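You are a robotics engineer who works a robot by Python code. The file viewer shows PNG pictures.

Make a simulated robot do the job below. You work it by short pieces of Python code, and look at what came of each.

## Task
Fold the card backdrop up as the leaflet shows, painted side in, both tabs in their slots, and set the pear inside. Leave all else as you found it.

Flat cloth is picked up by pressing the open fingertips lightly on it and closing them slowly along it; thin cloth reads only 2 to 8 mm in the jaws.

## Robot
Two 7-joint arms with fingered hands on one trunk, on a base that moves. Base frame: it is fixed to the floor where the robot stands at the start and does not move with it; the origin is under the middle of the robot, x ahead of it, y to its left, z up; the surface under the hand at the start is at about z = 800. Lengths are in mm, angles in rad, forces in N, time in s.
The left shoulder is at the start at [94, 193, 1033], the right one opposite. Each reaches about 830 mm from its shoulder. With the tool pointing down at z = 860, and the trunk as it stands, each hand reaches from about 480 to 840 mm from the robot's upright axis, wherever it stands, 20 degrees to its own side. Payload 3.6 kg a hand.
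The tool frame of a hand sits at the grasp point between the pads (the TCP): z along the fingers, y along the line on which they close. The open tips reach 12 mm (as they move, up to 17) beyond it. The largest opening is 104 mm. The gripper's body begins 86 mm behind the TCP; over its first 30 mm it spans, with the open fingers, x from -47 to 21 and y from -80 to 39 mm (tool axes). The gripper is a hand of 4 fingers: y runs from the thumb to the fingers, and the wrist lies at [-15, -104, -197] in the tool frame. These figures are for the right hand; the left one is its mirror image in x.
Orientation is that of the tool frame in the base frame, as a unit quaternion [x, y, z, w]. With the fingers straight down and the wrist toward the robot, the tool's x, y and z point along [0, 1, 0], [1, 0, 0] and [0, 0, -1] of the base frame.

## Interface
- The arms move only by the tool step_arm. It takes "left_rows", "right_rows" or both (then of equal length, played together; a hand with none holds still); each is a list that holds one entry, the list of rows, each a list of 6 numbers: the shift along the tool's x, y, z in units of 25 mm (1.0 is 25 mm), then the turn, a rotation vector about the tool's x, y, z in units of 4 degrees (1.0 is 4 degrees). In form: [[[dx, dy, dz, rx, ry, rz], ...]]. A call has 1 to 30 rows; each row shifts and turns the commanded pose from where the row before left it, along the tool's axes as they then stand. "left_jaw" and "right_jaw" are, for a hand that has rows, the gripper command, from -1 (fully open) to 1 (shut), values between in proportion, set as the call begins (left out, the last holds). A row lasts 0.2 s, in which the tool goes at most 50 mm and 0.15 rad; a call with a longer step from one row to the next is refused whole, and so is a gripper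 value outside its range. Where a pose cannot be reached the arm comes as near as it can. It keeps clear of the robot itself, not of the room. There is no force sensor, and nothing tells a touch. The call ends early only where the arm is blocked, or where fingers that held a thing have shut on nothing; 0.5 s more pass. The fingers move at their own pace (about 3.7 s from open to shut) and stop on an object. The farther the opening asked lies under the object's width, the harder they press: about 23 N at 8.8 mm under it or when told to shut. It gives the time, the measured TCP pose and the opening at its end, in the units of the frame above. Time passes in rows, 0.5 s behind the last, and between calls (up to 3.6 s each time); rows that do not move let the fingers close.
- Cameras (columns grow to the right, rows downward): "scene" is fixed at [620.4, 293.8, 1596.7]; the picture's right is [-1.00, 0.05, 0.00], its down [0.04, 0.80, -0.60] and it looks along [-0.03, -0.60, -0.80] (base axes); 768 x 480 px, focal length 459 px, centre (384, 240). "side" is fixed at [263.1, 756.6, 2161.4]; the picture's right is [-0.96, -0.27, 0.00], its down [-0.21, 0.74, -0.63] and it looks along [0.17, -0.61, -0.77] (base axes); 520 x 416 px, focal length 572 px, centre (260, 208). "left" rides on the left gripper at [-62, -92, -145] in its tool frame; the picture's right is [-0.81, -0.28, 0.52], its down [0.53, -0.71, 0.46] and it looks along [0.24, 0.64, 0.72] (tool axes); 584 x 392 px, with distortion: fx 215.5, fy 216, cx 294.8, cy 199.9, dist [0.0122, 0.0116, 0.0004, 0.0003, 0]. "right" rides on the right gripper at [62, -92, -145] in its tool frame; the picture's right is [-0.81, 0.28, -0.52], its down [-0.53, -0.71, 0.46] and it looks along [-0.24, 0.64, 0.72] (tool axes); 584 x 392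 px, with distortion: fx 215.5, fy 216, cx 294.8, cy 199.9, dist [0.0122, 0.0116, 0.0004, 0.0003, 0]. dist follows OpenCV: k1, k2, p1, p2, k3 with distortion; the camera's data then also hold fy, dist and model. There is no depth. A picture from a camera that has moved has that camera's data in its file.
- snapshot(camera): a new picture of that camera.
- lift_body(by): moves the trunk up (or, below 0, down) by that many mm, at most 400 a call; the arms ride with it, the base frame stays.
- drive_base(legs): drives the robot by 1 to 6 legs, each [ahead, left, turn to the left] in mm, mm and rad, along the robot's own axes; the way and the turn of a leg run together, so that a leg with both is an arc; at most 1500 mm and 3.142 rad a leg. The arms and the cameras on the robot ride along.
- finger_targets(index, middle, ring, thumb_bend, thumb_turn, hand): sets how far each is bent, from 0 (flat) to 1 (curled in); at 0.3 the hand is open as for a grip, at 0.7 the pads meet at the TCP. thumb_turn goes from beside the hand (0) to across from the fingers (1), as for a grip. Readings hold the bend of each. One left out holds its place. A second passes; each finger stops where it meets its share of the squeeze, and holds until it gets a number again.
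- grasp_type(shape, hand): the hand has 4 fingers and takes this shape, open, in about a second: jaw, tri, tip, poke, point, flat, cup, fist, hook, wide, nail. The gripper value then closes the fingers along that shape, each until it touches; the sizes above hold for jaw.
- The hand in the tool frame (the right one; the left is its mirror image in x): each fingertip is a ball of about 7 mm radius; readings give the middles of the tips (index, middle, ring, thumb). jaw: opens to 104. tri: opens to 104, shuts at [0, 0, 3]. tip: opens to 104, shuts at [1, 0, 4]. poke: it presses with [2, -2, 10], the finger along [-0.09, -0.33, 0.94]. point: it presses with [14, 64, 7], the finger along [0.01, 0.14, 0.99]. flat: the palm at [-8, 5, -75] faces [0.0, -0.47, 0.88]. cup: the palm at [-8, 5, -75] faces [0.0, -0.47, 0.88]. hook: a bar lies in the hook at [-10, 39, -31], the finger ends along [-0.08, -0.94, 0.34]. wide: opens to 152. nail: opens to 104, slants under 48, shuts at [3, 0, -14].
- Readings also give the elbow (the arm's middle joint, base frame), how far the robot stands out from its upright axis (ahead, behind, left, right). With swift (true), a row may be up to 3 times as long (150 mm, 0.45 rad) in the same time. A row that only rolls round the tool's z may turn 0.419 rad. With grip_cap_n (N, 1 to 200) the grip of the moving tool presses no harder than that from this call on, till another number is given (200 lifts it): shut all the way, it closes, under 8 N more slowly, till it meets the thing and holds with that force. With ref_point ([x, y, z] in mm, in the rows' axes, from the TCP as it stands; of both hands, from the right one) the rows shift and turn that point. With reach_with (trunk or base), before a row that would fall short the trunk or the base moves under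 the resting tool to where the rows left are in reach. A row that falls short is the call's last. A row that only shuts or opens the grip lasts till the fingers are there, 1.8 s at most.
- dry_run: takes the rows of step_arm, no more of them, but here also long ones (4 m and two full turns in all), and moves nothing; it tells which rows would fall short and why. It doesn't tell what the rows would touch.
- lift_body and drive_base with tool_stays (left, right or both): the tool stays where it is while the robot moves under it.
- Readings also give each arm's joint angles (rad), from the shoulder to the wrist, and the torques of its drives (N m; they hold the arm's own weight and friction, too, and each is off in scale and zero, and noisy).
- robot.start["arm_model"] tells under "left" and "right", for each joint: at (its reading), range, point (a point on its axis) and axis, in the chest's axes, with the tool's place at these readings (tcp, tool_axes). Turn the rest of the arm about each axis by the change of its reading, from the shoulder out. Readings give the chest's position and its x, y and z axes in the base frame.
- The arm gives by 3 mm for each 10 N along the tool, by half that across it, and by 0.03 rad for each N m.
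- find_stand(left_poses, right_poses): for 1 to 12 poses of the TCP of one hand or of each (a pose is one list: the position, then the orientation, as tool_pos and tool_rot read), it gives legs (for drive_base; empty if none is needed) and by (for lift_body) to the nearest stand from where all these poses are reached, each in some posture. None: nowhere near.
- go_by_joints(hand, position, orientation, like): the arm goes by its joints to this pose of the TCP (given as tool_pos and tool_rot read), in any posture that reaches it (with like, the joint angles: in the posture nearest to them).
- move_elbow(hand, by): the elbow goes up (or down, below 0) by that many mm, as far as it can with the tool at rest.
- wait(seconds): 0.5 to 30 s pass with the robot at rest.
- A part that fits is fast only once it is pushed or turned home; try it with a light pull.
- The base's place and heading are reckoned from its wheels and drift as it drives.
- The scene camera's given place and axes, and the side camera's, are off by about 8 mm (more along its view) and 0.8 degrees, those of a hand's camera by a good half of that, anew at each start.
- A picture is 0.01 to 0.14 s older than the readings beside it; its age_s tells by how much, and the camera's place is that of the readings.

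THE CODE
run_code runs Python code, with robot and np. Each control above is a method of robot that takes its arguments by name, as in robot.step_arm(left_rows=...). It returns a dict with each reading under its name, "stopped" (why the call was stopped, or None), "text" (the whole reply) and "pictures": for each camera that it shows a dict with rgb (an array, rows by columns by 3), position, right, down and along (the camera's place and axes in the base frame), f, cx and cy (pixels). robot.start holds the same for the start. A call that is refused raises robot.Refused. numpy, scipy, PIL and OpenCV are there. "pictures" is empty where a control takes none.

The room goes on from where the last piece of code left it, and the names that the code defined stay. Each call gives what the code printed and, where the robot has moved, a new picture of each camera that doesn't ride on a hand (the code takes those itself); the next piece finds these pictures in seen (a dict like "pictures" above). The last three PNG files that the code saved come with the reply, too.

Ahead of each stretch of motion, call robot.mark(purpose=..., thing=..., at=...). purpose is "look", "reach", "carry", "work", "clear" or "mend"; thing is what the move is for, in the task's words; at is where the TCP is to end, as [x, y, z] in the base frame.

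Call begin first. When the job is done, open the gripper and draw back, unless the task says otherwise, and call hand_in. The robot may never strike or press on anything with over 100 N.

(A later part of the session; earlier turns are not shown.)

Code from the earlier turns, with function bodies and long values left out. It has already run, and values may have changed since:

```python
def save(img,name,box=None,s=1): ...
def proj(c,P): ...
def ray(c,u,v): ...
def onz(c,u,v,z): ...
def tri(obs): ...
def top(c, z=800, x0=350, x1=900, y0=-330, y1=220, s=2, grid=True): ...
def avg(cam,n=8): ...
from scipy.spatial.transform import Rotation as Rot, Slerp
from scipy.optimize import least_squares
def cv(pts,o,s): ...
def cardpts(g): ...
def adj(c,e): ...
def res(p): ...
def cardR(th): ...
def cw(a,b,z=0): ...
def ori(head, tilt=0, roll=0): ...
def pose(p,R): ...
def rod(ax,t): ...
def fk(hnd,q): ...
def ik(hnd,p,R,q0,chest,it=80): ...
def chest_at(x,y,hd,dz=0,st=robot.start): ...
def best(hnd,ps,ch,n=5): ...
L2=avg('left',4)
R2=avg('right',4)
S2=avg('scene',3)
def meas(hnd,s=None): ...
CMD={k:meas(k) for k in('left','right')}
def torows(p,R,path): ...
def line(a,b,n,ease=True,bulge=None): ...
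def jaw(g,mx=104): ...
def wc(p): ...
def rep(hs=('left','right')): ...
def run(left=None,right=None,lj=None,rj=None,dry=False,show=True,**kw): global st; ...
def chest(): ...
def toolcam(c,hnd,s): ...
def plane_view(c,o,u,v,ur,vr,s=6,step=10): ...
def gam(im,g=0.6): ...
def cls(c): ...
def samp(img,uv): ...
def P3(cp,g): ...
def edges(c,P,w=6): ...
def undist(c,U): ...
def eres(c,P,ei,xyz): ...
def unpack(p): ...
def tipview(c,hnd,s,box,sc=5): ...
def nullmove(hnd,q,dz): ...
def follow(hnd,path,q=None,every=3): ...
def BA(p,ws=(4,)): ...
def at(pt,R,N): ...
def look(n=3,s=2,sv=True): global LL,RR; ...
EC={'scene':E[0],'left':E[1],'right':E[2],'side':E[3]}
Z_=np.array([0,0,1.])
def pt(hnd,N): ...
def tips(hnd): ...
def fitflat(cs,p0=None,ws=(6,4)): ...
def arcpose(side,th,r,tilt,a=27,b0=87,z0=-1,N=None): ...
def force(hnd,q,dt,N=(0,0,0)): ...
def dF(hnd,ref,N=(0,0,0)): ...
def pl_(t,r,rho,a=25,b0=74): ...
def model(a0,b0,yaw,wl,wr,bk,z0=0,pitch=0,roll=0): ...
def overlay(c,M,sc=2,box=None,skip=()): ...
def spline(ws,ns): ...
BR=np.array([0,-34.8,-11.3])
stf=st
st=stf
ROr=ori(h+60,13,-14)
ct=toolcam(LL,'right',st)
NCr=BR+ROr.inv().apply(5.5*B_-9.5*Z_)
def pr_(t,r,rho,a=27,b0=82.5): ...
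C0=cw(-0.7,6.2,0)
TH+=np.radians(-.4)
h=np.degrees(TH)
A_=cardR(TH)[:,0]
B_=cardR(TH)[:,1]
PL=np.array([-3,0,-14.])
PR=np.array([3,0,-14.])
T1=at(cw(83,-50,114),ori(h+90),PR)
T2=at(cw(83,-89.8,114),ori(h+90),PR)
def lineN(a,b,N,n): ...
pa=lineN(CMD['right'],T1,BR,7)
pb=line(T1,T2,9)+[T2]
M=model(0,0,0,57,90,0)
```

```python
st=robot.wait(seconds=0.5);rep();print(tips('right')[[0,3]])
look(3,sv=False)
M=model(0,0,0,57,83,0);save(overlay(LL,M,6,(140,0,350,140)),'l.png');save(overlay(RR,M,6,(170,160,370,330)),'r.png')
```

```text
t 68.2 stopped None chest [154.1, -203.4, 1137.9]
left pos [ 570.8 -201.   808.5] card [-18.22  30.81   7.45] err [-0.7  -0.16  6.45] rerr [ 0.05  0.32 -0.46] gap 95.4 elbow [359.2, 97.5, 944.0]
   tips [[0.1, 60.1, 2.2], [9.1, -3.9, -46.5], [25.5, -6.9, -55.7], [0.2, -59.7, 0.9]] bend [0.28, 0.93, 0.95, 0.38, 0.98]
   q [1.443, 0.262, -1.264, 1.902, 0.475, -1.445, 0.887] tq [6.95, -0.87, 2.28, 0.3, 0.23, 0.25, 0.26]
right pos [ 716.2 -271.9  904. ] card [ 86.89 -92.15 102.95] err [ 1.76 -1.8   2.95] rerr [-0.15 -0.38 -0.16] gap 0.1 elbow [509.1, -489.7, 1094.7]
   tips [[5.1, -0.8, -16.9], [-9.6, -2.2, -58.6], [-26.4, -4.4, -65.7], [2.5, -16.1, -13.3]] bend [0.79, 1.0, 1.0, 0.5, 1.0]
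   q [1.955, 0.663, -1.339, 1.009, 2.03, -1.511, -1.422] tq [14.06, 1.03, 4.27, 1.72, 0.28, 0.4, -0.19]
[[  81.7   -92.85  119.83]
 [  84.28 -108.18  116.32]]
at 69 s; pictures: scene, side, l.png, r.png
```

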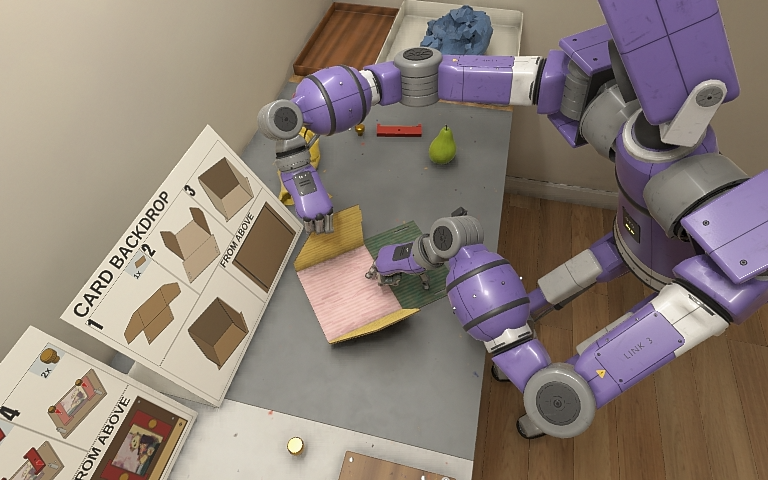

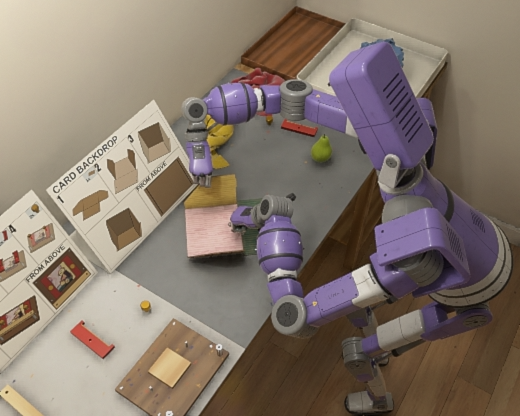

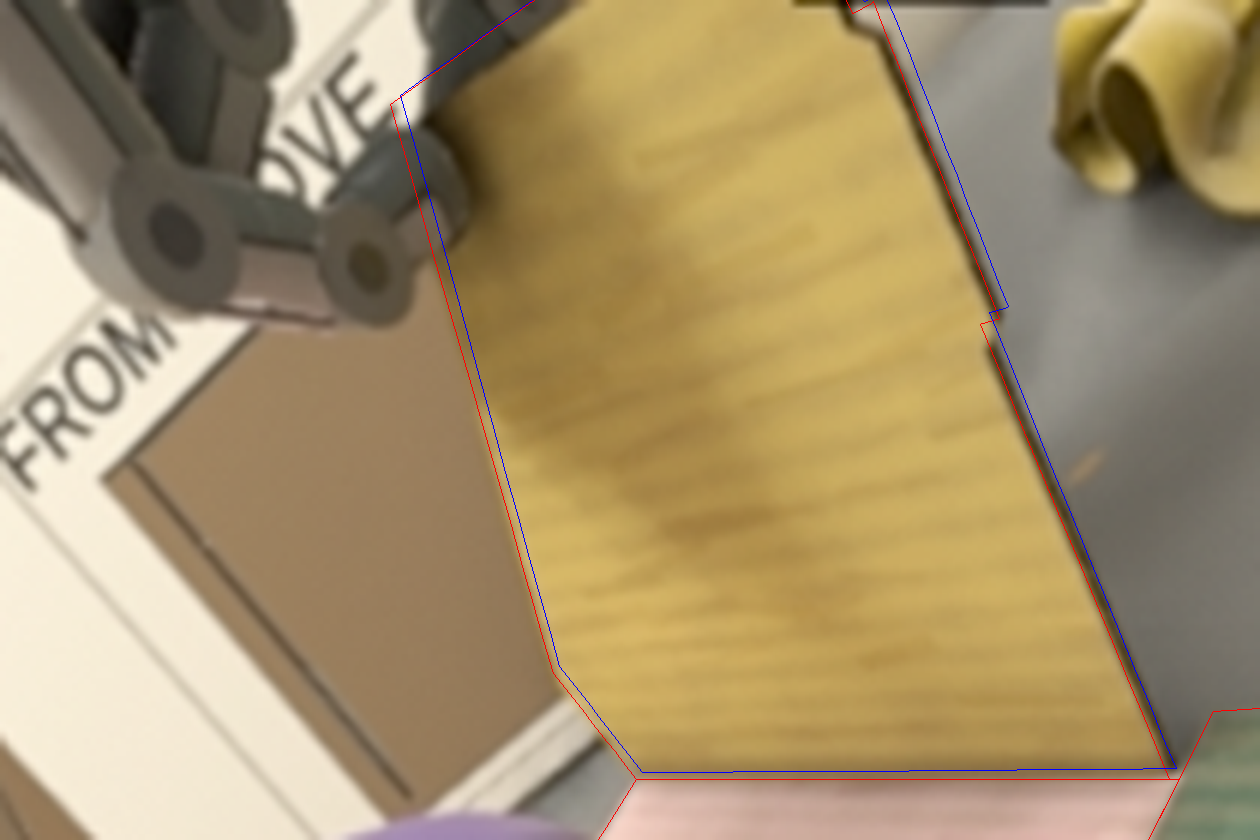

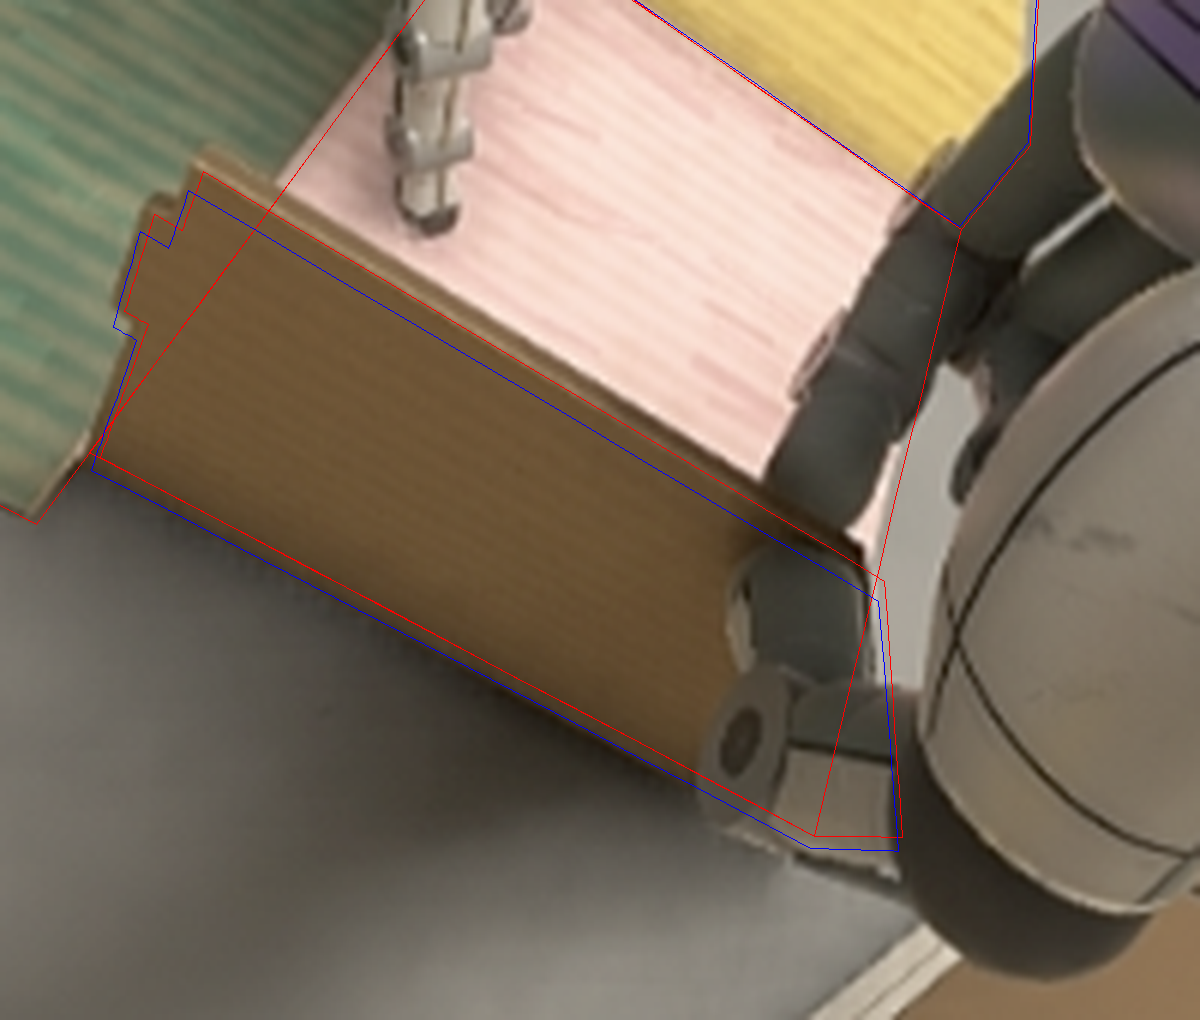

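```python
def wl_(t,r,tilt,a=82): return at(cw(a,89.8+r*np.cos(np.radians(t)),r*np.sin(np.radians(t))),ori(h-90,tilt),PL)
pl=spline([CMD['left'],(cw(-16,36,30),ori(h-41)),(cw(5,66,105),ori(h-55)),(cw(58,138,135),ori(h-80,-8)),wl_(57,143,-14)],[3,4,4,5])
follow('left',pl,every=4)
robot.mark(purpose='reach',thing='card backdrop, left wing',at=pl[-1][0].round().tolist())
run(pl,lj=jaw(24))
print(tips('left')[[0,3]],tips('right')[[0,3]])
look(2,sv=False);pS=fitflat([adj(avg('scene',1),EC['scene'])],ws=(10,6,4))
M=model(0,0,0,57,85,0);save(overlay(LL,M),'l.png');save(overlay(RR,M),'r.png')
```

```text
left 3 [ 1.51  0.29 -1.21  1.96  0.58 -1.48  0.83] 0.0 0.52 elbow [362. 110. 962.] wrist [ 478. -142. 1045.]
left 7 [ 1.65  0.43 -1.06  1.93  1.   -1.4   0.4 ] 0.0 0.58 elbow [ 362.  156. 1009.] wrist [ 511.  -68. 1116.]
left 11 [ 1.77  0.49 -1.03  1.63  1.4  -1.49 -0.26] 0.0 0.52 elbow [ 364.  175. 1046.] wrist [ 579.    8. 1145.]
left 15 [ 1.77  0.48 -1.06  1.51  1.43 -1.53 -0.48] 0.0 0.48 elbow [ 366.  172. 1045.] wrist [ 602.   24. 1124.]
t 73.0 stopped None chest [154.9, -203.7, 1138.4]
left pos [608.3 -30.3 907.6] card [ 84.19 172.43 106.55] err [-1.29  0.93  0.21] rerr [-0.23  0.34 -0.06] gap 24.7 elbow [366.5, 170.5, 1040.9]
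   tips [[-3.0, 18.5, -14.2], [9.1, -3.9, -46.5], [25.5, -6.9, -55.7], [-2.1, -20.4, -14.6]] bend [0.71, 0.93, 0.95, 0.5, 1.0]
   q [1.754, 0.482, -1.035, 1.52, 1.414, -1.545, -0.475] tq [14.31, 0.39, 6.27, 0.9, 0.07, 0.52, 0.12]
[[ 81.23 151.06 115.9 ]
 [ 82.24 188.72 125.65]] [[  81.73  -92.74  120.03]
 [  85.21 -107.28  115.22]]
[ 597.64 -221.26   23.32] [-1.67  1.53  0.  ] -0.16499749851162804 [37] 1.36
at 73 s; pictures: scene, side, l.png, r.png
```

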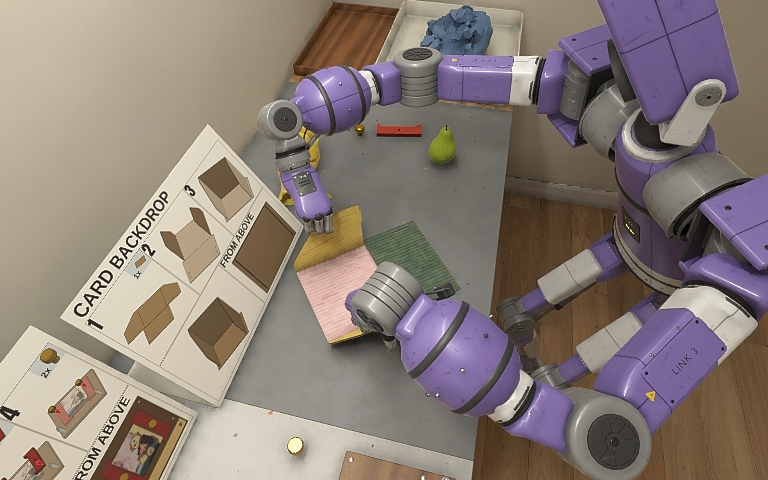

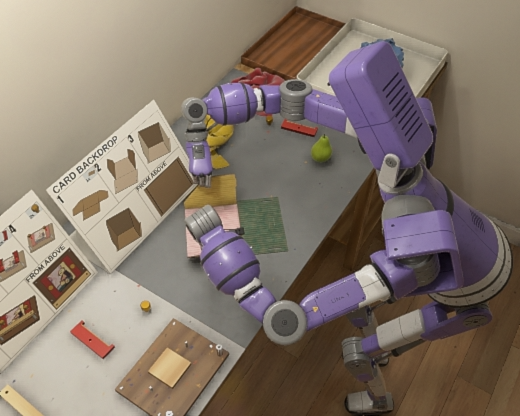

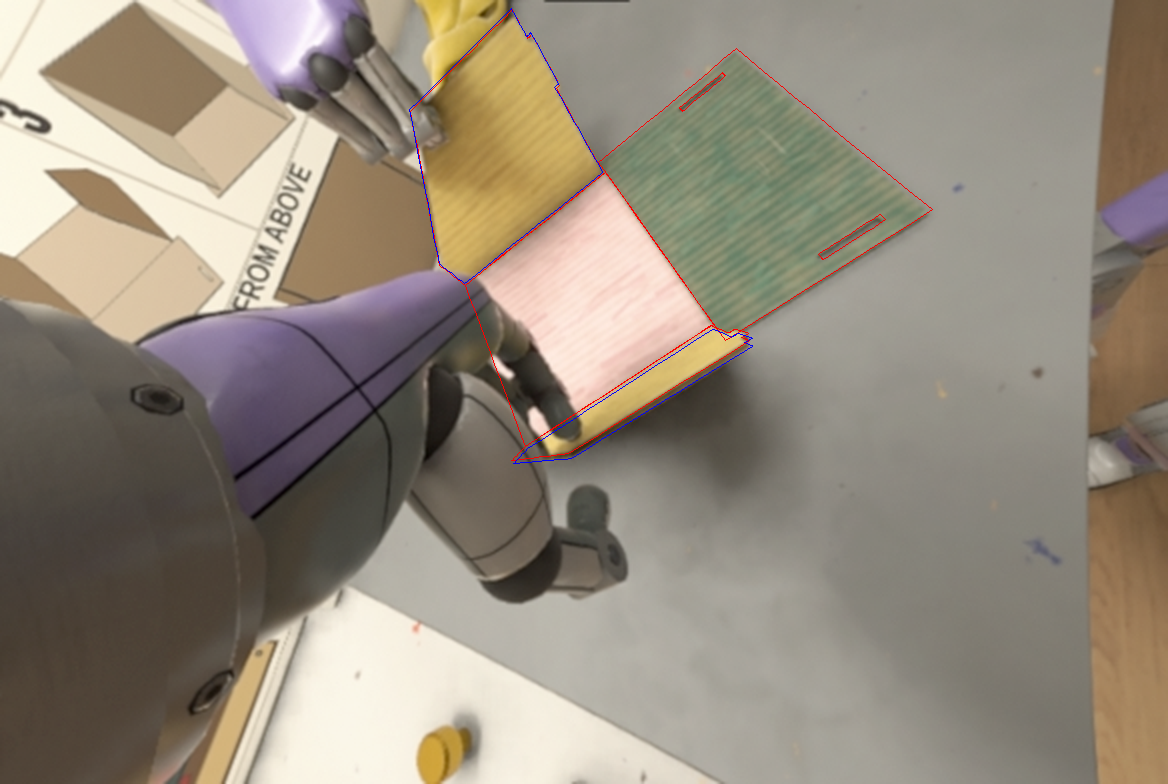

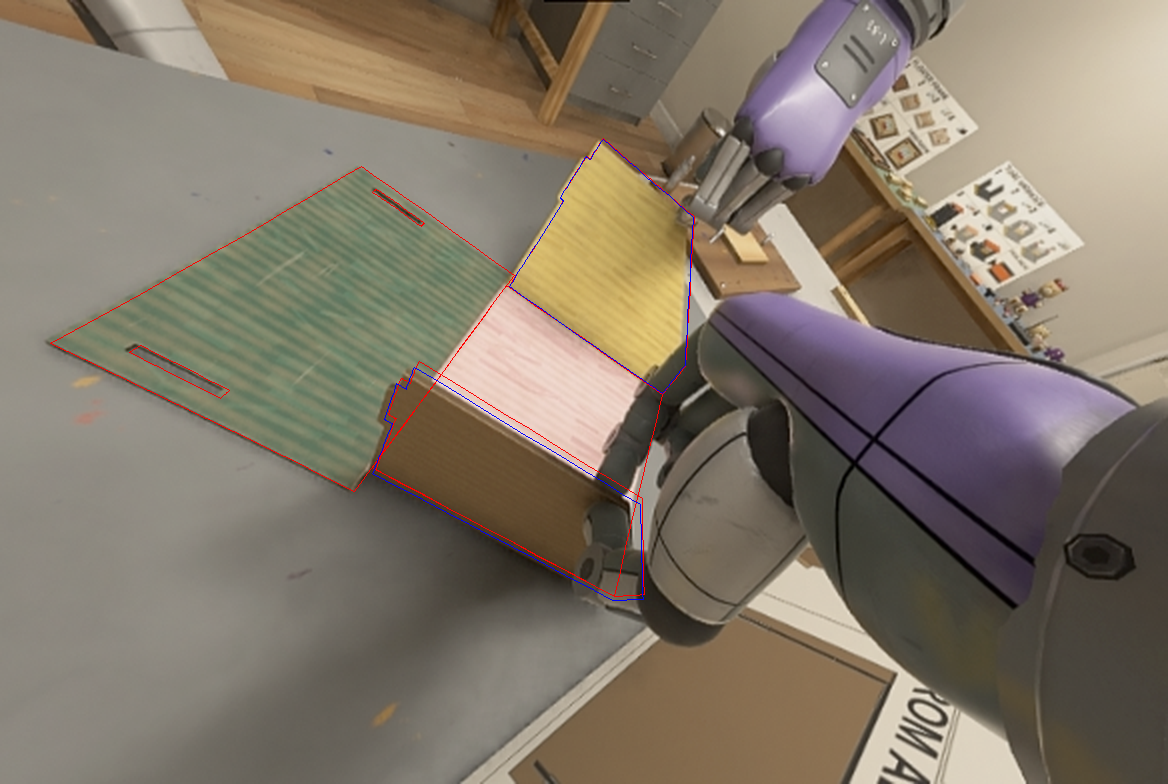

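```python
pl=[wl_(*x,a=80) for x in[(57,139,-14),(57,130,-14),(58,121,-13),(61,115,-12),(67,113,-10),(74,113,-7),(81,113,-4),(87,113,-1.5),(91,113,0),(92,113,0)]]
TR=(CMD['right'][0]+9*B_+0.5*Z_,CMD['right'][1]);pr=[CMD['right']]*4+line(CMD['right'],TR,6)
robot.mark(purpose='work',thing='card backdrop, left wing',at=pl[-1][0].round().tolist())
run(pl,pr,show=False)
run([CMD['left']]*3,lj=1,grip_cap_n=15,show=False);rep()
print(tips('left')[[0,3]],tips('right')[[0,3]])
look(2,sv=False)
M=model(0,0,0,90,90,0);save(overlay(LL,M),'l.png');save(overlay(RR,M),'r.png')
```

```text
t 77.7 stopped None chest [156.0, -204.4, 1137.3]
left pos [ 639.8 -112.   901.9] card [ 80.53  84.95 100.85] err [-1.9  -1.82  1.92] rerr [-0.22 -0.05 -0.16] gap 0.1 elbow [378.7, 142.0, 1017.6]
   tips [[-5.6, 2.4, -14.0], [8.5, -3.2, -56.9], [24.9, -5.2, -65.3], [-2.2, -12.3, -15.2]] bend [0.77, 1.0, 1.0, 0.5, 1.0]
   q [1.686, 0.372, -0.998, 1.468, 1.412, -1.325, -0.485] tq [14.09, 1.12, 5.45, 1.15, -0.11, 0.49, 0.01]
right pos [ 713.8 -262.1  904.6] card [ 88.59 -82.21 103.55] err [ 2.94 -0.26  3.05] rerr [-0.15 -0.38 -0.16] gap 0.1 elbow [515.5, -486.9, 1092.4]
   tips [[4.4, -2.5, -16.9], [-9.6, -2.2, -58.6], [-26.4, -4.4, -65.7], [0.8, -16.3, -13.1]] bend [0.79, 1.0, 1.0, 0.5, 1.0]
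   q [1.953, 0.66, -1.337, 1.035, 2.023, -1.496, -1.393] tq [14.68, 0.51, 4.64, 1.85, 0.58, 0.11, -0.17]
[[ 74.93  82.62 114.86]
 [ 78.38  97.31 116.  ]] [[ 84.1  -84.61 120.44]
 [ 87.68 -98.44 116.73]]
at 78 s; pictures: scene, side, l.png, r.png
```

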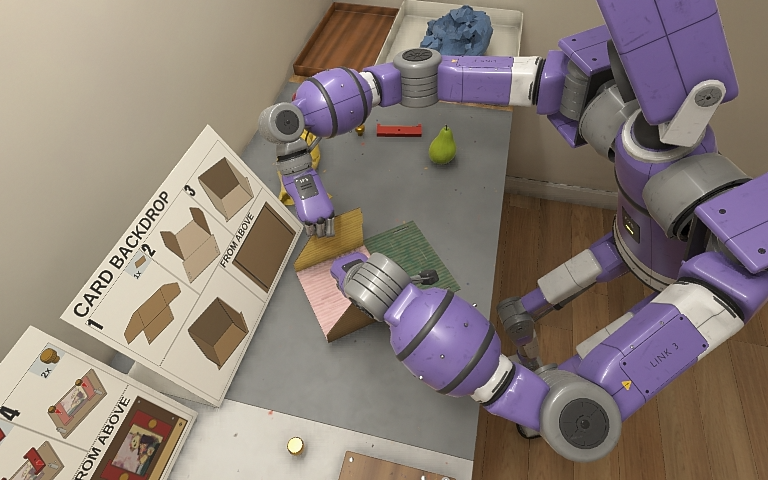

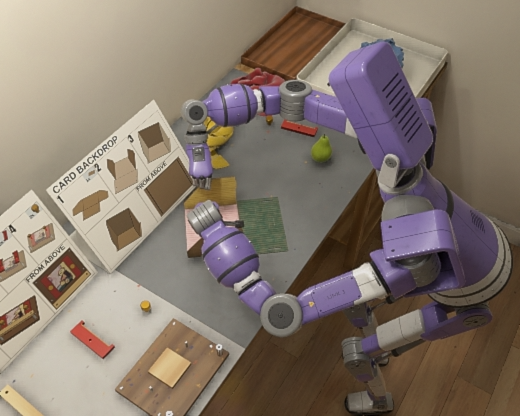

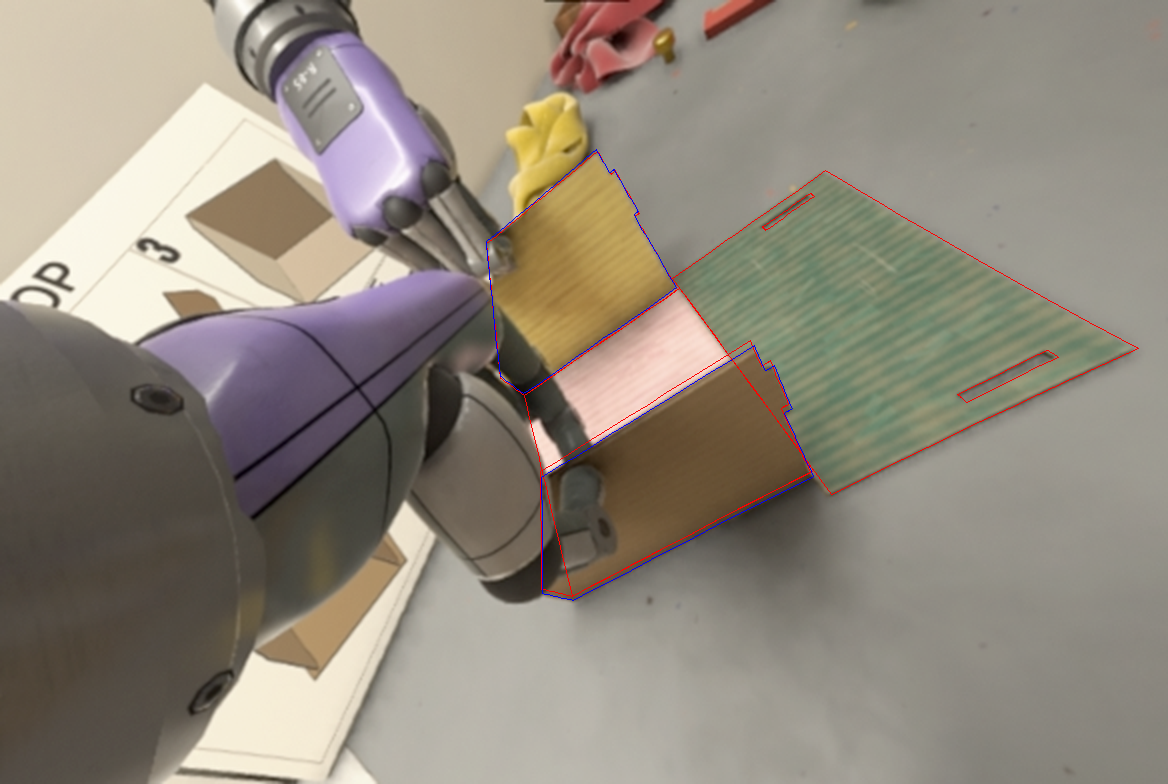

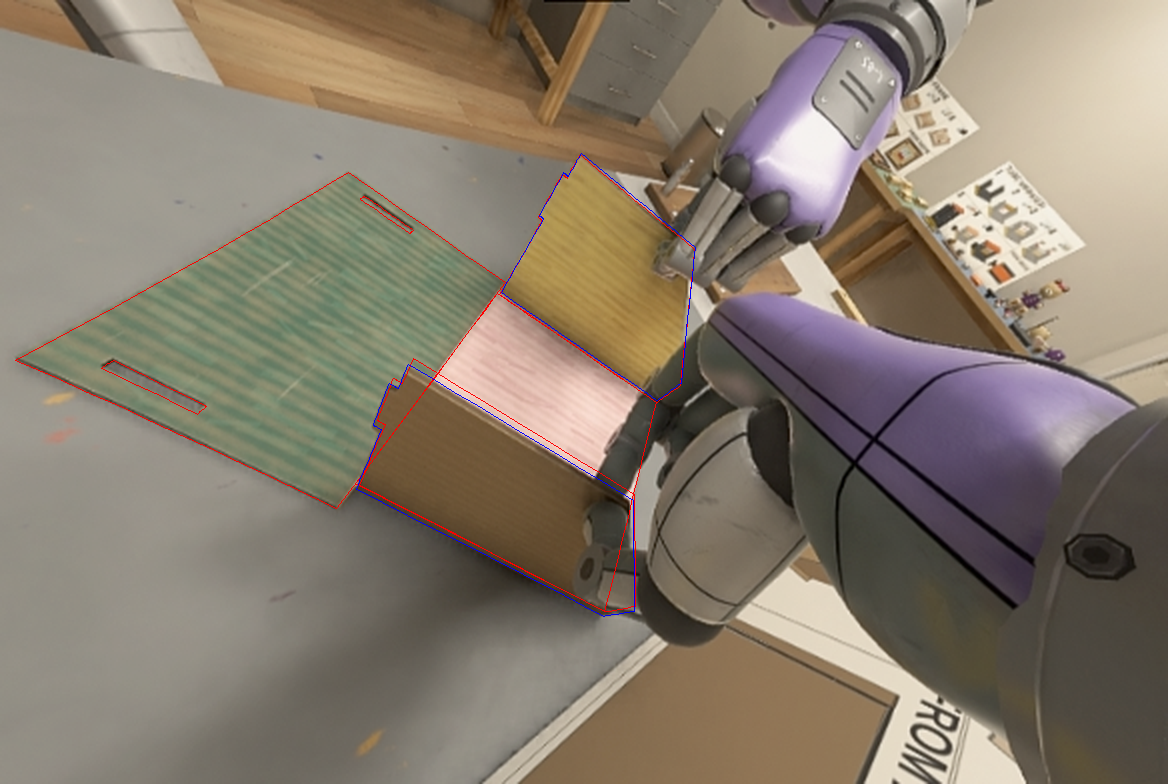

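```python
G0={k:CMD[k] for k in CMD};CG=C0.copy()
def swing(k,t,sh,dz):
    Rb=Rot.from_rotvec(-B_*np.radians(t));p,R=G0[k];p=p+2.0*Z_
    return (CG+Rb.apply(p-CG)+sh[0]*A_+sh[1]*B_+dz*Z_,Rb*R)
n=13;us=np.arange(1,n+1)/n;us=0.4*us+0.6*(3*us**2-2*us**3)
SH=np.array([52,24.])
pl=[swing('left',56*u,SH*u,1.5*min(1,u*5)) for u in us];pr=[swing('right',56*u,SH*u,1.5*min(1,u*5)) for u in us]
ql=follow('left',pl,every=4);qr=follow('right',pr,every=4)
PL2=np.array([-4,-5,-14.6]);PR2=np.array([3,-9,-15.])
eL_=at(cw(52-115,24+90,77),ori(h-90,0,35),PL2);eR_=at(cw(52-118,24-90,84),ori(h+90,0,-35),PR2)
follow('left',line(pl[-1],eL_,4),ql,2);follow('right',line(pr[-1],eR_,4),qr,2)
run(pl+line(pl[-1],eL_,4),pr+line(pr[-1],eR_,4),dry=True)
```

```text
left 0 [ 1.69  0.39 -1.    1.51  1.38 -1.32 -0.47] 0.0 0.69 elbow [ 376.  145. 1019.] wrist [ 604.  -11. 1103.]
left 4 [ 1.67  0.5  -1.05  1.87  1.1  -1.25 -0.31] 0.0 0.64 elbow [ 355.  173. 1018.] wrist [ 530.  -36. 1116.]
left 8 [ 1.6   0.58 -1.15  2.23  0.62 -1.26 -0.15] 0.0 0.28 elbow [ 332.  189. 1001.] wrist [ 438.  -65. 1091.]
left 12 [ 1.5   0.6  -1.27  2.38  0.2  -1.3  -0.12] 0.0 0.13 elbow [313. 189. 976.] wrist [ 386.  -81. 1051.]
right 0 [ 1.95  0.7  -1.33  1.11  2.02 -1.46 -1.38] 0.0 0.55 elbow [ 508. -502. 1091.] wrist [ 757. -355. 1105.]
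right 4 [ 1.88  0.95 -1.27  1.58  1.94 -1.15 -1.34] 0.0 0.85 elbow [ 468. -573. 1089.] wrist [ 682. -379. 1119.]
right 8 [ 1.74  1.23 -1.23  2.    1.78 -0.72 -1.39] 0.0 0.51 elbow [ 407. -634. 1088.] wrist [ 589. -409. 1094.]
right 12 [ 1.6   1.37 -1.27  2.19  1.61 -0.37 -1.45] 0.0 0.33 elbow [ 369. -660. 1090.] wrist [ 536. -426. 1054.]
left 1 [ 1.46  0.59 -1.26  2.4   0.32 -1.33 -0.06] 0.0 0.11 elbow [310. 185. 966.] wrist [ 378.  -85. 1047.]
left 3 [ 1.41  0.58 -1.25  2.4   0.44 -1.34 -0.01] 0.0 0.11 elbow [304. 181. 955.] wrist [ 375.  -87. 1039.]
right 1 [ 1.6   1.4  -1.29  2.22  1.66 -0.49 -1.39] 0.0 0.3 elbow [ 362. -664. 1094.] wrist [ 526. -430. 1052.]
right 3 [ 1.59  1.41 -1.31  2.23  1.71 -0.61 -1.34] 0.0 0.28 elbow [ 358. -666. 1095.] wrist [ 521. -432. 1045.]
every row is in reach
left fingertips at the last pose, as now bent (base frame): [[498.0, -149.0, 878.0], [483.0, -150.0, 922.0], [491.0, -145.0, 937.0], [495.0, -136.0, 881.0]]
right fingertips at the last pose, as now bent (base frame): [[561.0, -304.0, 886.0], [550.0, -309.0, 928.0], [560.0, -307.0, 943.0], [572.0, -315.0, 885.0]]
at 78 s; pictures: scene, side
```

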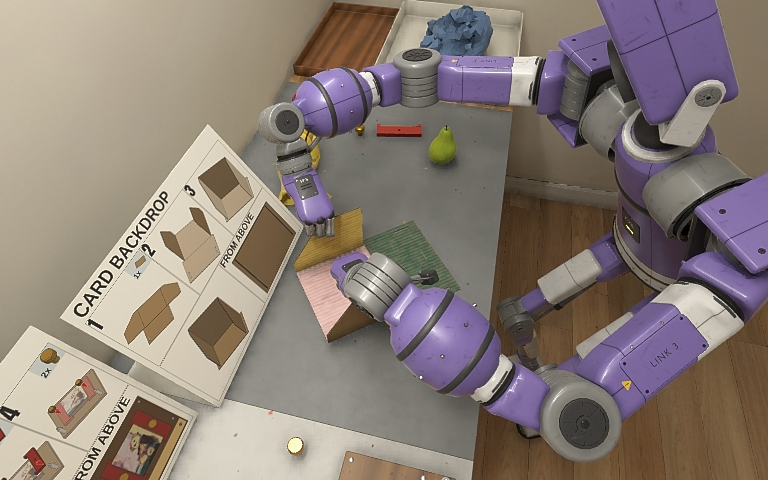

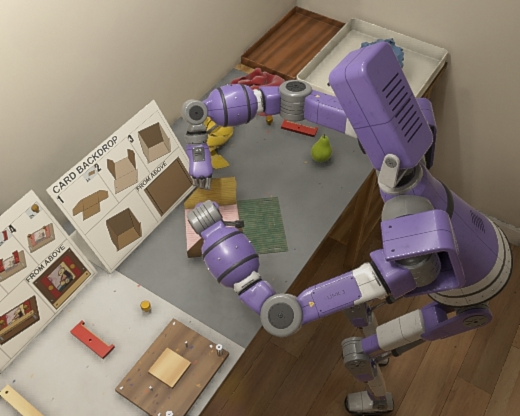

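```python
robot.mark(purpose='work',thing='card backdrop, back',at=pr[-1][0].round().tolist())
Lg,Rg,stg=LL,RR,st
run(pl,pr)
print(tips('left')[[0,3]],tips('right')[[0,3]])
look(2,sv=False)
M=model(52,24,0,90,90,56);save(overlay(LL,M),'l.png');save(overlay(RR,M),'r.png')
```

```text
t 81.3 stopped None chest [156.6, -204.3, 1137.2]
left pos [ 569.3 -115.7  928.5] card [ 14.39 109.64 127.45] err [-0.23 -0.33  0.7 ] rerr [ 0.09  0.27 -0.4 ] gap 0.1 elbow [312.5, 188.6, 973.5]
   tips [[-5.6, 2.4, -14.0], [7.2, -1.5, -58.0], [25.0, -5.2, -65.2], [-2.2, -12.3, -15.2]] bend [0.77, 1.0, 1.0, 0.5, 1.0]
   q [1.485, 0.592, -1.253, 2.384, 0.213, -1.304, -0.141] tq [10.12, 0.45, 5.87, 1.66, -0.8, 0.48, 0.06]
right pos [ 638.2 -268.3  931.7] card [ 16.78 -57.77 130.65] err [ 1.92 -0.23  0.54] rerr [ 0.14 -0.24 -0.06] gap 0.1 elbow [367.9, -659.1, 1090.9]
   tips [[4.4, -2.5, -16.9], [-9.6, -2.2, -58.6], [-26.4, -4.4, -65.7], [2.3, -16.6, -13.5]] bend [0.79, 1.0, 1.0, 0.5, 1.0]
   q [1.588, 1.37, -1.26, 2.185, 1.618, -0.365, -1.463] tq [8.53, 4.78, 6.23, 2.55, 0.2, 0.73, -0.1]
[[ -0.35 107.34 130.68]
 [  0.67 122.02 134.22]] [[  0.28 -60.26 136.37]
 [  4.26 -74.36 136.23]]
at 81 s; pictures: scene, side, l.png, r.png
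```

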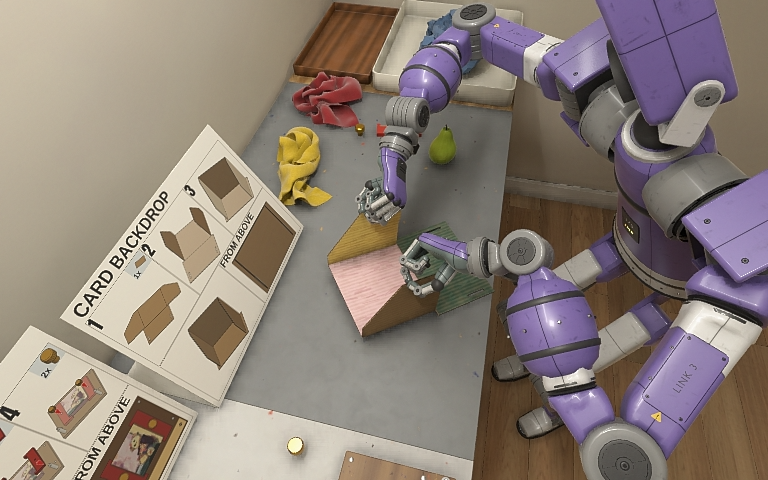

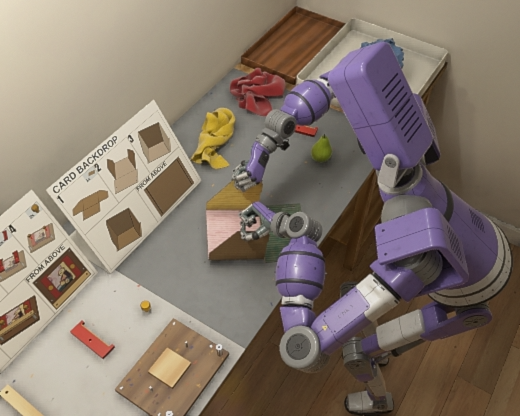

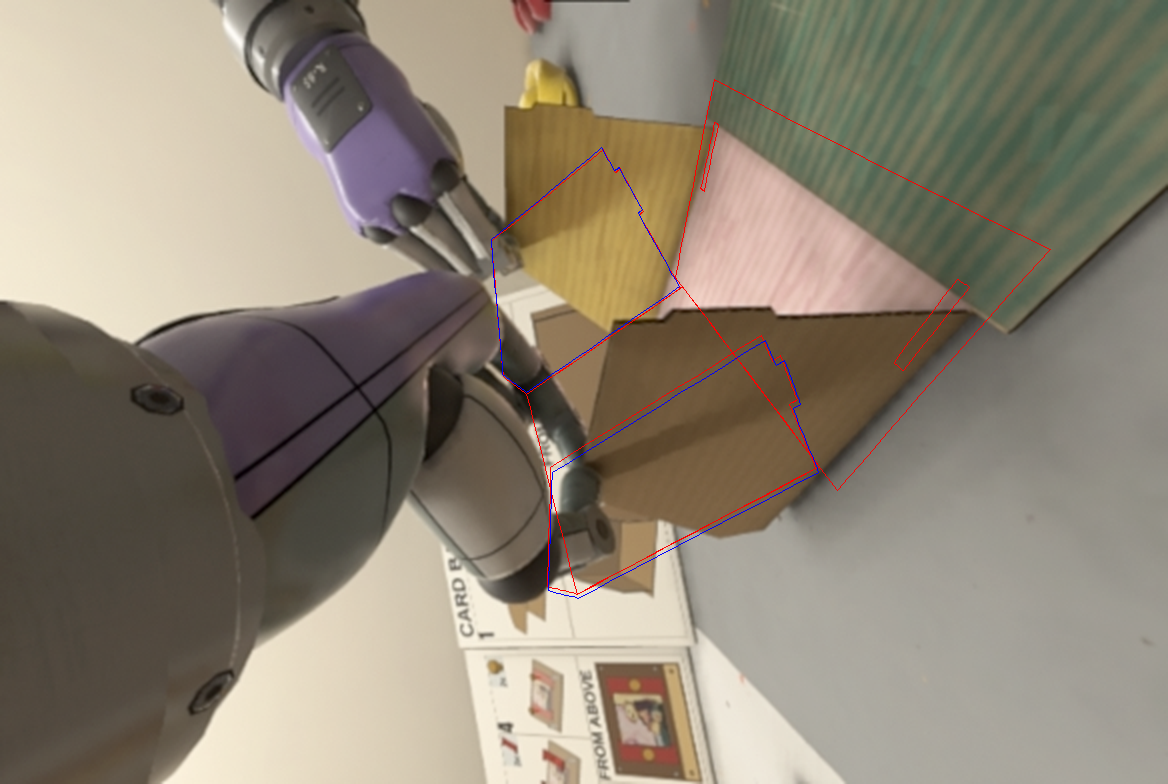

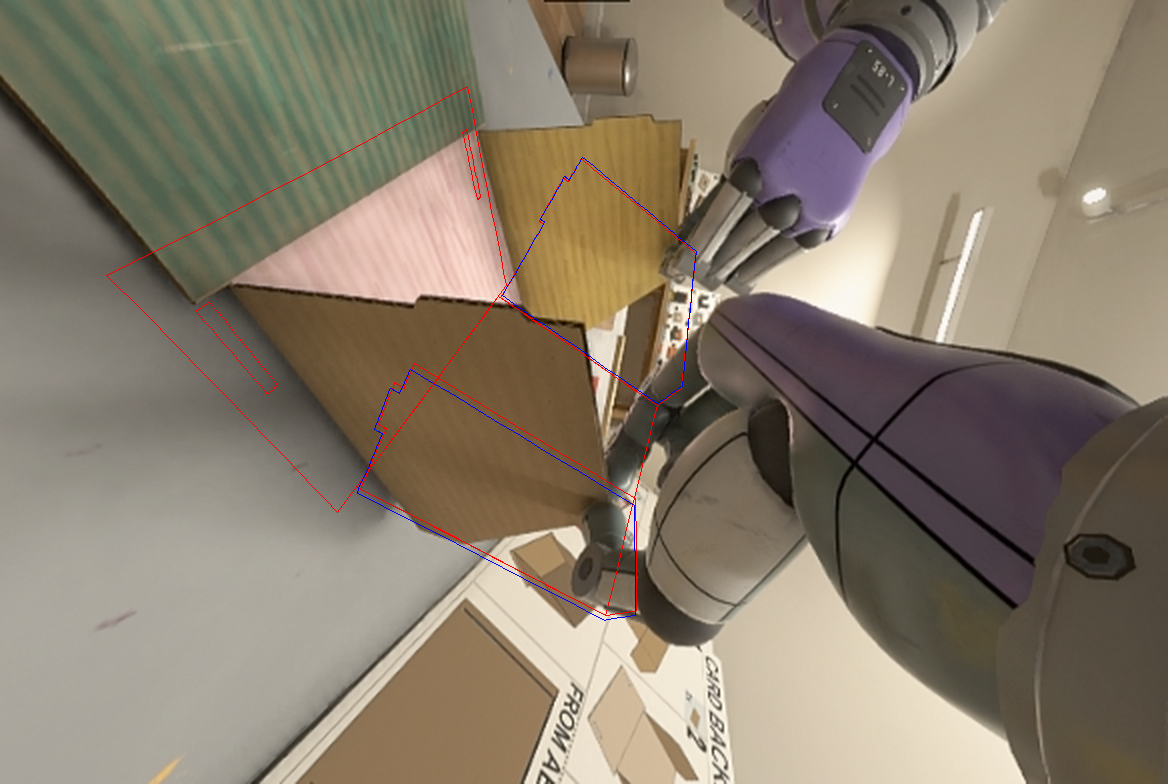

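```python
def fitpts(obs,p0,free,pri=None):
    p0=np.array(p0,float)
    def f(x):
        p=p0.copy();p[free]=x[:len(free)];M=model(*p);r=[]
        for j,(c,L) in enumerate(obs):
            e=x[len(free)+6*j:len(free)+6*j+6];cc=adj(c,e)
            r+=[proj(cc,M[k][i])-(np.array(u)-.5) for k,i,u in L]+[e[:3]/1.0,e[3:]/0.2]
        return np.concatenate(r)
    s=least_squares(f,np.r_[p0[free],np.zeros(6*len(obs))]);p=p0.copy();p[free]=s.x[:len(free)]
    print(p,'cost',round(s.cost,1),s.x[len(free):]);return p,[adj(c,s.x[len(free)+6*j:len(free)+6*j+6]) for j,(c,L) in enumerate(obs)]
H2=lambda L:[(k,i,(u/2,v/2)) for k,i,u,v in L]
p,cs=fitpts([(LL,H2([('floor',0,1008,329),('Lo',0,972,312),('Lo',5,614,324),('Ri',5,505,106),('back',3,722,126),('Lo',7,721,537),('Lo',8,765,530)])),
 (RR,H2([('floor',3,197,300),('Ro',0,230,286),('Ro',5,581,327),('Li',5,682,121),('back',0,476,131),('Ro',7,461,543),('Ro',8,423,531)]))],[-70,24,0,90,90,5,8,-3,0],[0,1,2,3,4,5,6,8])
M=model(*p);save(overlay(cs[0],M),'l.png');save(overlay(cs[1],M),'r.png')
def inwing(M,n,P):
    o=M[n+'i'][0];ea=M[n+'i'][8]-o;ea/=np.linalg.norm(ea);er=M[n+'i'][5]-o;er/=np.linalg.norm(er);return np.array([(P-o)@ea+2,(P-o)@er,(P-o)@np.cross(ea,er)])
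for k,n in(('left','L'),('right','R')): print([inwing(M,n,cw(*t)) for t in tips(k)[[0,3]]])
print([wc(x) for x in M['back']],[x@[.956,-.294,0]-406 for x in M['floor']])
```

```text
[-60.18  33.24  -1.81  93.2   85.52   3.37   0.75  -3.    -0.42] cost 15.0 [ 0.27  0.82 -1.49  0.1   0.06  0.1  -0.62  1.5  -0.59 -0.03 -0.11 -0.11]
[array([ 71.59, 123.86,   6.61]), array([ 72.55, 126.6 ,  -8.25])]
[array([ 77.97, 127.01,  -5.91]), array([ 82.34, 127.36,   8.08])]
[array([-57.38, 121.7 ,   0.1 ]), array([102.54, 116.78,  17.97]), array([ 96.96, -60.13,  19.27]), array([-62.97, -55.21,   1.4 ])] [np.float64(100.62730399027436), np.float64(-1.3618931603480178), np.float64(128.02014345626048), np.float64(230.00934060688292)]
at 81 s; pictures: l.png, r.png
```

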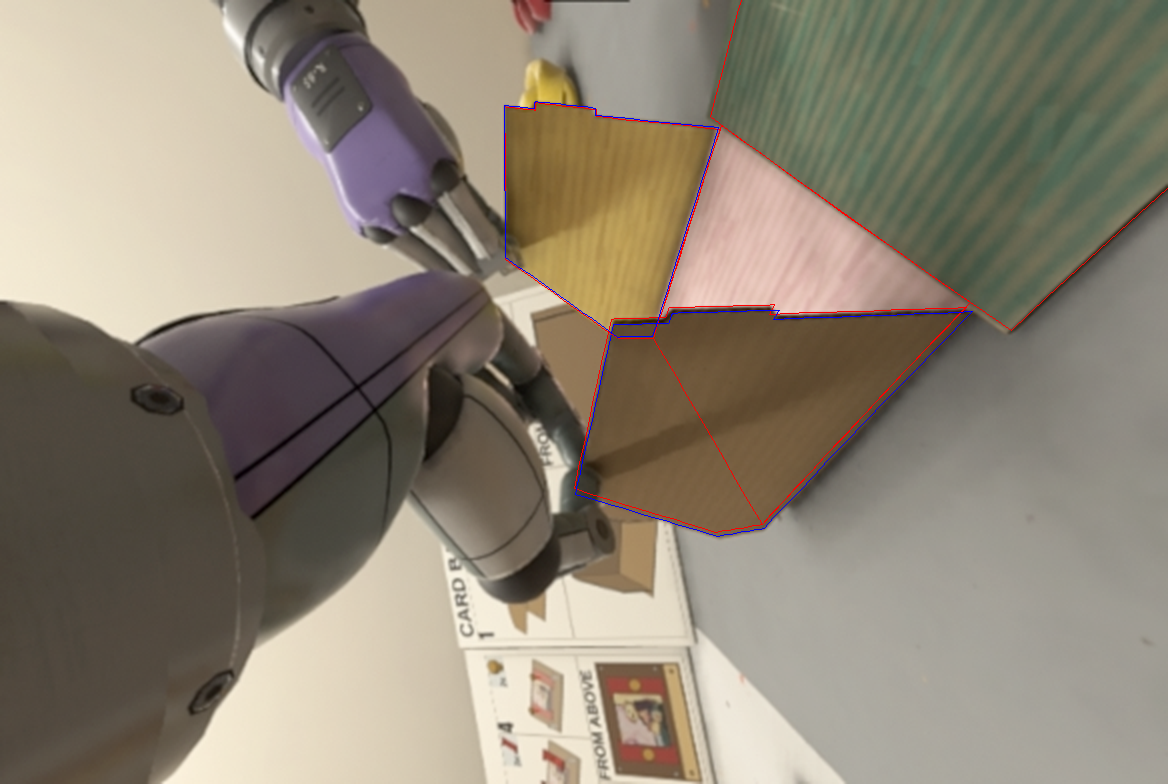

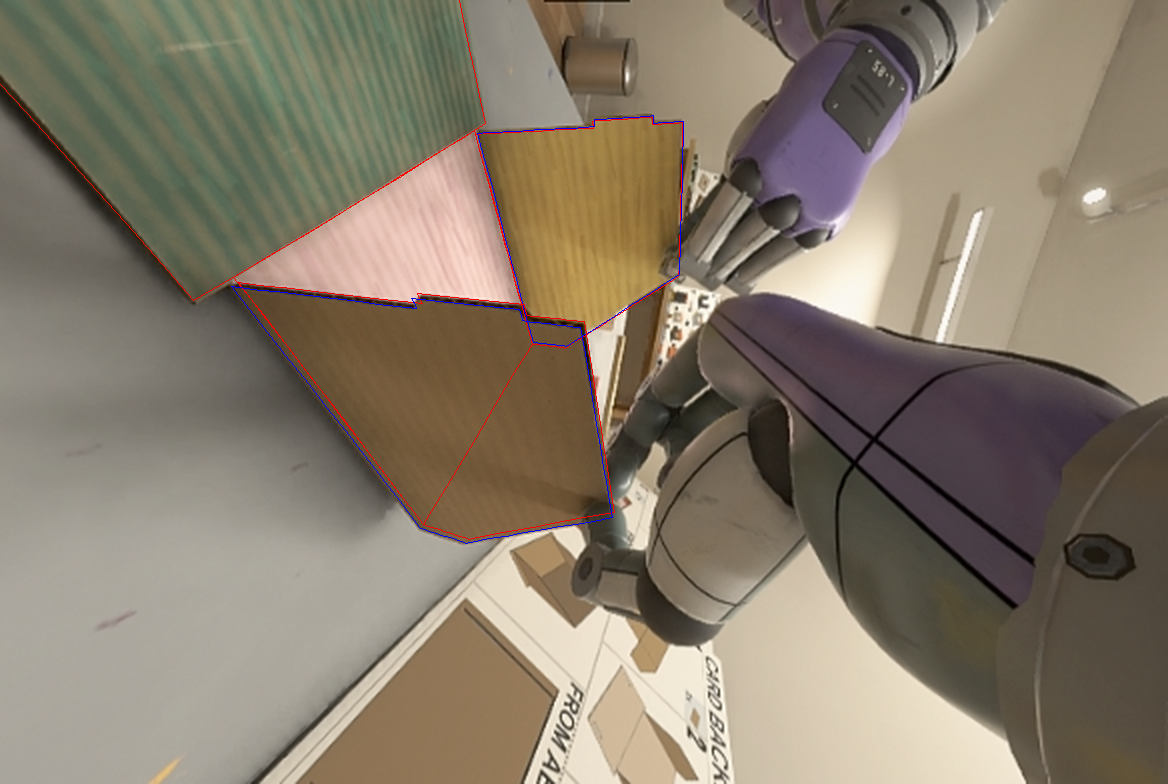

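```python
cS=adj(S2,EC['scene']);cR2=adj(R2,EC['right']);cL2=adj(L2,EC['left'])
q1=tri([(cS,207.5,124),(cR2,320.5,110.5)]);q2=tri([(cS,303.5,226.2),(cR2,232,187)]);q3=tri([(cS,219.5,407.5),(cR2,157.5,72)]);print(q1,q2,q3)
nL=np.cross(q1[0]-q2[0],q3[0]-q2[0]);nL/=np.linalg.norm(nL);nL*=-np.sign(nL[0]);print(nL)
for rl in(45,38):
    T={'left':at(cw(11,26+90,101),ori(h-90,0,-rl),[0,0,3]),'right':at(cw(9,26-90,101),ori(h+90,0,rl),[0,0,3])}
    for k in T:
        pa=line(CMD[k],T[k],14);q=follow(k,pa,every=14);Ps=ik(k,*T[k],q,chest(),it=3)[3];print('leaflet dist',(Ps[4:]-q2[0])@nL)
        s_=1 if k=='left' else -1
        follow(k,line(T[k],at(cw(58-101,22+s_*90,70),ori(h-s_*90,0,s_*(90-rl)),[0,0,3]),12,bulge=[0,0,35]),q,every=12)
```

```text
(array([ 914.63, -405.92, 1065.31]), [array([0.2, 0.3]), array([ 0.3, -0.1])]) (array([ 771.75, -363.2 ,  804.85]), [array([-0.8, -0.5]), array([-0.8,  0.3])]) (array([900.55,  35.4 , 794.61]), [array([-0.4, -0.2]), array([-0.3,  0.1])])
[-0.82  0.28  0.5 ]
left 13 [ 1.64  0.3  -0.95  1.08  1.92 -1.66 -0.41] 0.0 0.35 elbow [ 384.  120. 1004.] wrist [ 662.   45. 1033.]
leaflet dist [469.92 317.61 302.87]
left 11 [ 1.44  0.6  -1.39  2.44  0.2  -1.34  0.03] 0.0 0.07 elbow [305. 186. 961.] wrist [ 354.  -93. 1023.]
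right 13 [ 1.96  0.2  -1.62  0.18  2.27 -2.01 -1.32] 31.1 0.0 elbow [ 526. -347. 1080.] wrist [ 810. -313. 1036.]
leaflet dist [249.69 100.31 119.2 ]
right 11 [-1.15 -0.4  -2.57  0.03 -2.27  1.74 -2.51] 1252.9 0.0 elbow [ -82. -319. 1186.] wrist [-368. -282. 1203.]
left 13 [ 1.64  0.35 -0.95  1.22  1.86 -1.6  -0.39] 0.0 0.41 elbow [ 376.  133. 1004.] wrist [ 646.   39. 1051.]
leaflet dist [481.39 337.34 318.24]
left 11 [ 1.41  0.59 -1.46  2.46  0.01 -1.36  0.02] 0.0 0.06 elbow [299. 182. 951.] wrist [ 338. -100. 1006.]
right 13 [ 1.94  0.41 -1.44  0.61  2.17 -2.   -1.18] 0.0 0.01 elbow [ 527. -414. 1081.] wrist [ 799. -319. 1051.]
leaflet dist [243.09 111.88 131.39]
right 11 [ 1.47  1.5  -1.37  2.27  1.73 -0.24 -1.66] 0.0 0.25 elbow [ 333. -678. 1102.] wrist [ 493. -457. 1006.]
at 81 s; pictures: none, as the robot has not moved
```

```python
TT=np.array([0,0,3.])
T={'left':at(cw(11,27+90,99),ori(h-90,0,-40),TT),'right':at(cw(9,27-90,99),ori(h+90,0,32),TT)}
pp={}
for k,s_ in(('left',1),('right',-1)):
    p0=CMD[k][0]+CMD[k][1].apply([-3*s_,0,-15]);p1=T[k][0]+T[k][1].apply(TT);n=17;Rs=[R for _,R in line(CMD[k],T[k],n)];pa=[]
    for i in range(n):
        t=(i+1)*.2;N=np.array([-3*s_,0,-15.])+np.array([3*s_,0,18])*np.clip((t-1.7)/1.0,0,1)
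        u=(i+1)/n;p=p0+(p1-p0)*min(1,u*2);p[2]=p0[2]+(p1[2]-p0[2])*np.interp(t,[0,.2,.4,.6,.8,1.2,3.4],[0,.14,.3,.45,.55,.65,1])
        pa.append(at(p,Rs[i],N))
    pp[k]=pa;follow(k,pa,every=8)
robot.mark(purpose='mend',thing='card backdrop, wings',at=T['right'][0].round().tolist())
run(pp['left'],pp['right'],lj=-1,rj=-1,show=False)
st=robot.grasp_type(shape='tri',hand='left');st=robot.grasp_type(shape='tri',hand='right');rep()
print(tips('left'),tips('right'))
look(2,sv=False);pS=fitflat([adj(avg('scene',1),EC['scene'])],np.r_[cw(-62,32)[:2],h-1],ws=(12,8,6,4))
M=model(-60,32,-1.8,62,60,0);save(overlay(LL,M),'l.png');save(overlay(RR,M),'r.png')
```

```text
left 0 [ 1.49  0.6  -1.24  2.36  0.27 -1.29 -0.13] 0.0 0.15 elbow [313. 189. 975.] wrist [ 393.  -77. 1054.]
left 8 [ 1.61  0.57 -1.04  1.9   1.32 -1.27 -0.27] 0.0 0.62 elbow [ 336.  188. 1006.] wrist [ 525.  -13. 1094.]
left 16 [ 1.65  0.34 -0.97  1.18  1.9  -1.6  -0.41] 0.0 0.41 elbow [ 378.  132. 1006.] wrist [ 650.   41. 1044.]
right 0 [ 1.6   1.35 -1.26  2.16  1.64 -0.43 -1.44] 0.0 0.35 elbow [ 374. -657. 1088.] wrist [ 543. -423. 1056.]
right 8 [ 1.84  0.99 -1.29  1.66  1.96 -1.23 -1.22] 0.0 0.78 elbow [ 461. -581. 1081.] wrist [ 665. -376. 1094.]
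right 16 [ 1.94  0.52 -1.42  0.83  2.17 -1.88 -1.15] 0.0 0.13 elbow [ 523. -448. 1082.] wrist [ 784. -325. 1062.]
t 87.2 stopped None chest [156.4, -204.3, 1137.8]
left pos [ 564.3 -109.4  902.5] card [ 12.32 117.41 101.45] err [-0.73  0.14  0.15] rerr [ 0.05  0.03 -0.05] gap 104.0 elbow [377.6, 133.0, 1003.8]
   tips [[-7.5, 59.0, 2.7], [9.5, 59.2, 4.0], [25.1, -6.5, -55.2], [-0.8, -59.0, 1.6]] bend [0.3, 0.3, 0.95, 0.33, 0.97]
   q [1.632, 0.335, -0.948, 1.183, 1.876, -1.611, -0.396] tq [15.04, 0.18, 5.15, 2.18, 0.73, 0.32, 0.08]
right pos [ 635.8 -275.2  904.1] card [ 11.83 -63.14 103.05] err [1.2  0.36 1.51] rerr [-0.01  0.02 -0.06] gap 95.9 elbow [525.8, -446.8, 1080.2]
   tips [[9.4, 57.7, 3.5], [-9.0, 53.4, 3.9], [-24.4, -7.1, -56.0], [-0.1, -59.8, 2.2]] bend [0.3, 0.35, 0.95, 0.34, 0.97]
   q [1.932, 0.518, -1.405, 0.824, 2.157, -1.885, -1.148] tq [16.53, 0.91, 4.64, 1.68, 0.93, -0.39, -0.16]
[[  4.79  58.42 104.14]
 [ 16.98  58.22  92.22]
 [ 67.03 123.85 127.61]
 [ 10.72 176.42 100.8 ]] [[   2.07   -5.43  105.06]
 [  17.46   -9.75   94.97]
 [  62.21  -70.3   137.59]
 [  10.69 -122.94  101.14]]
[ 520.69 -215.37   21.41] [-69.9   37.59   0.  ] -2.0710162585789575 [51] 2.36
at 87 s; pictures: scene, side, l.png, r.png
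```

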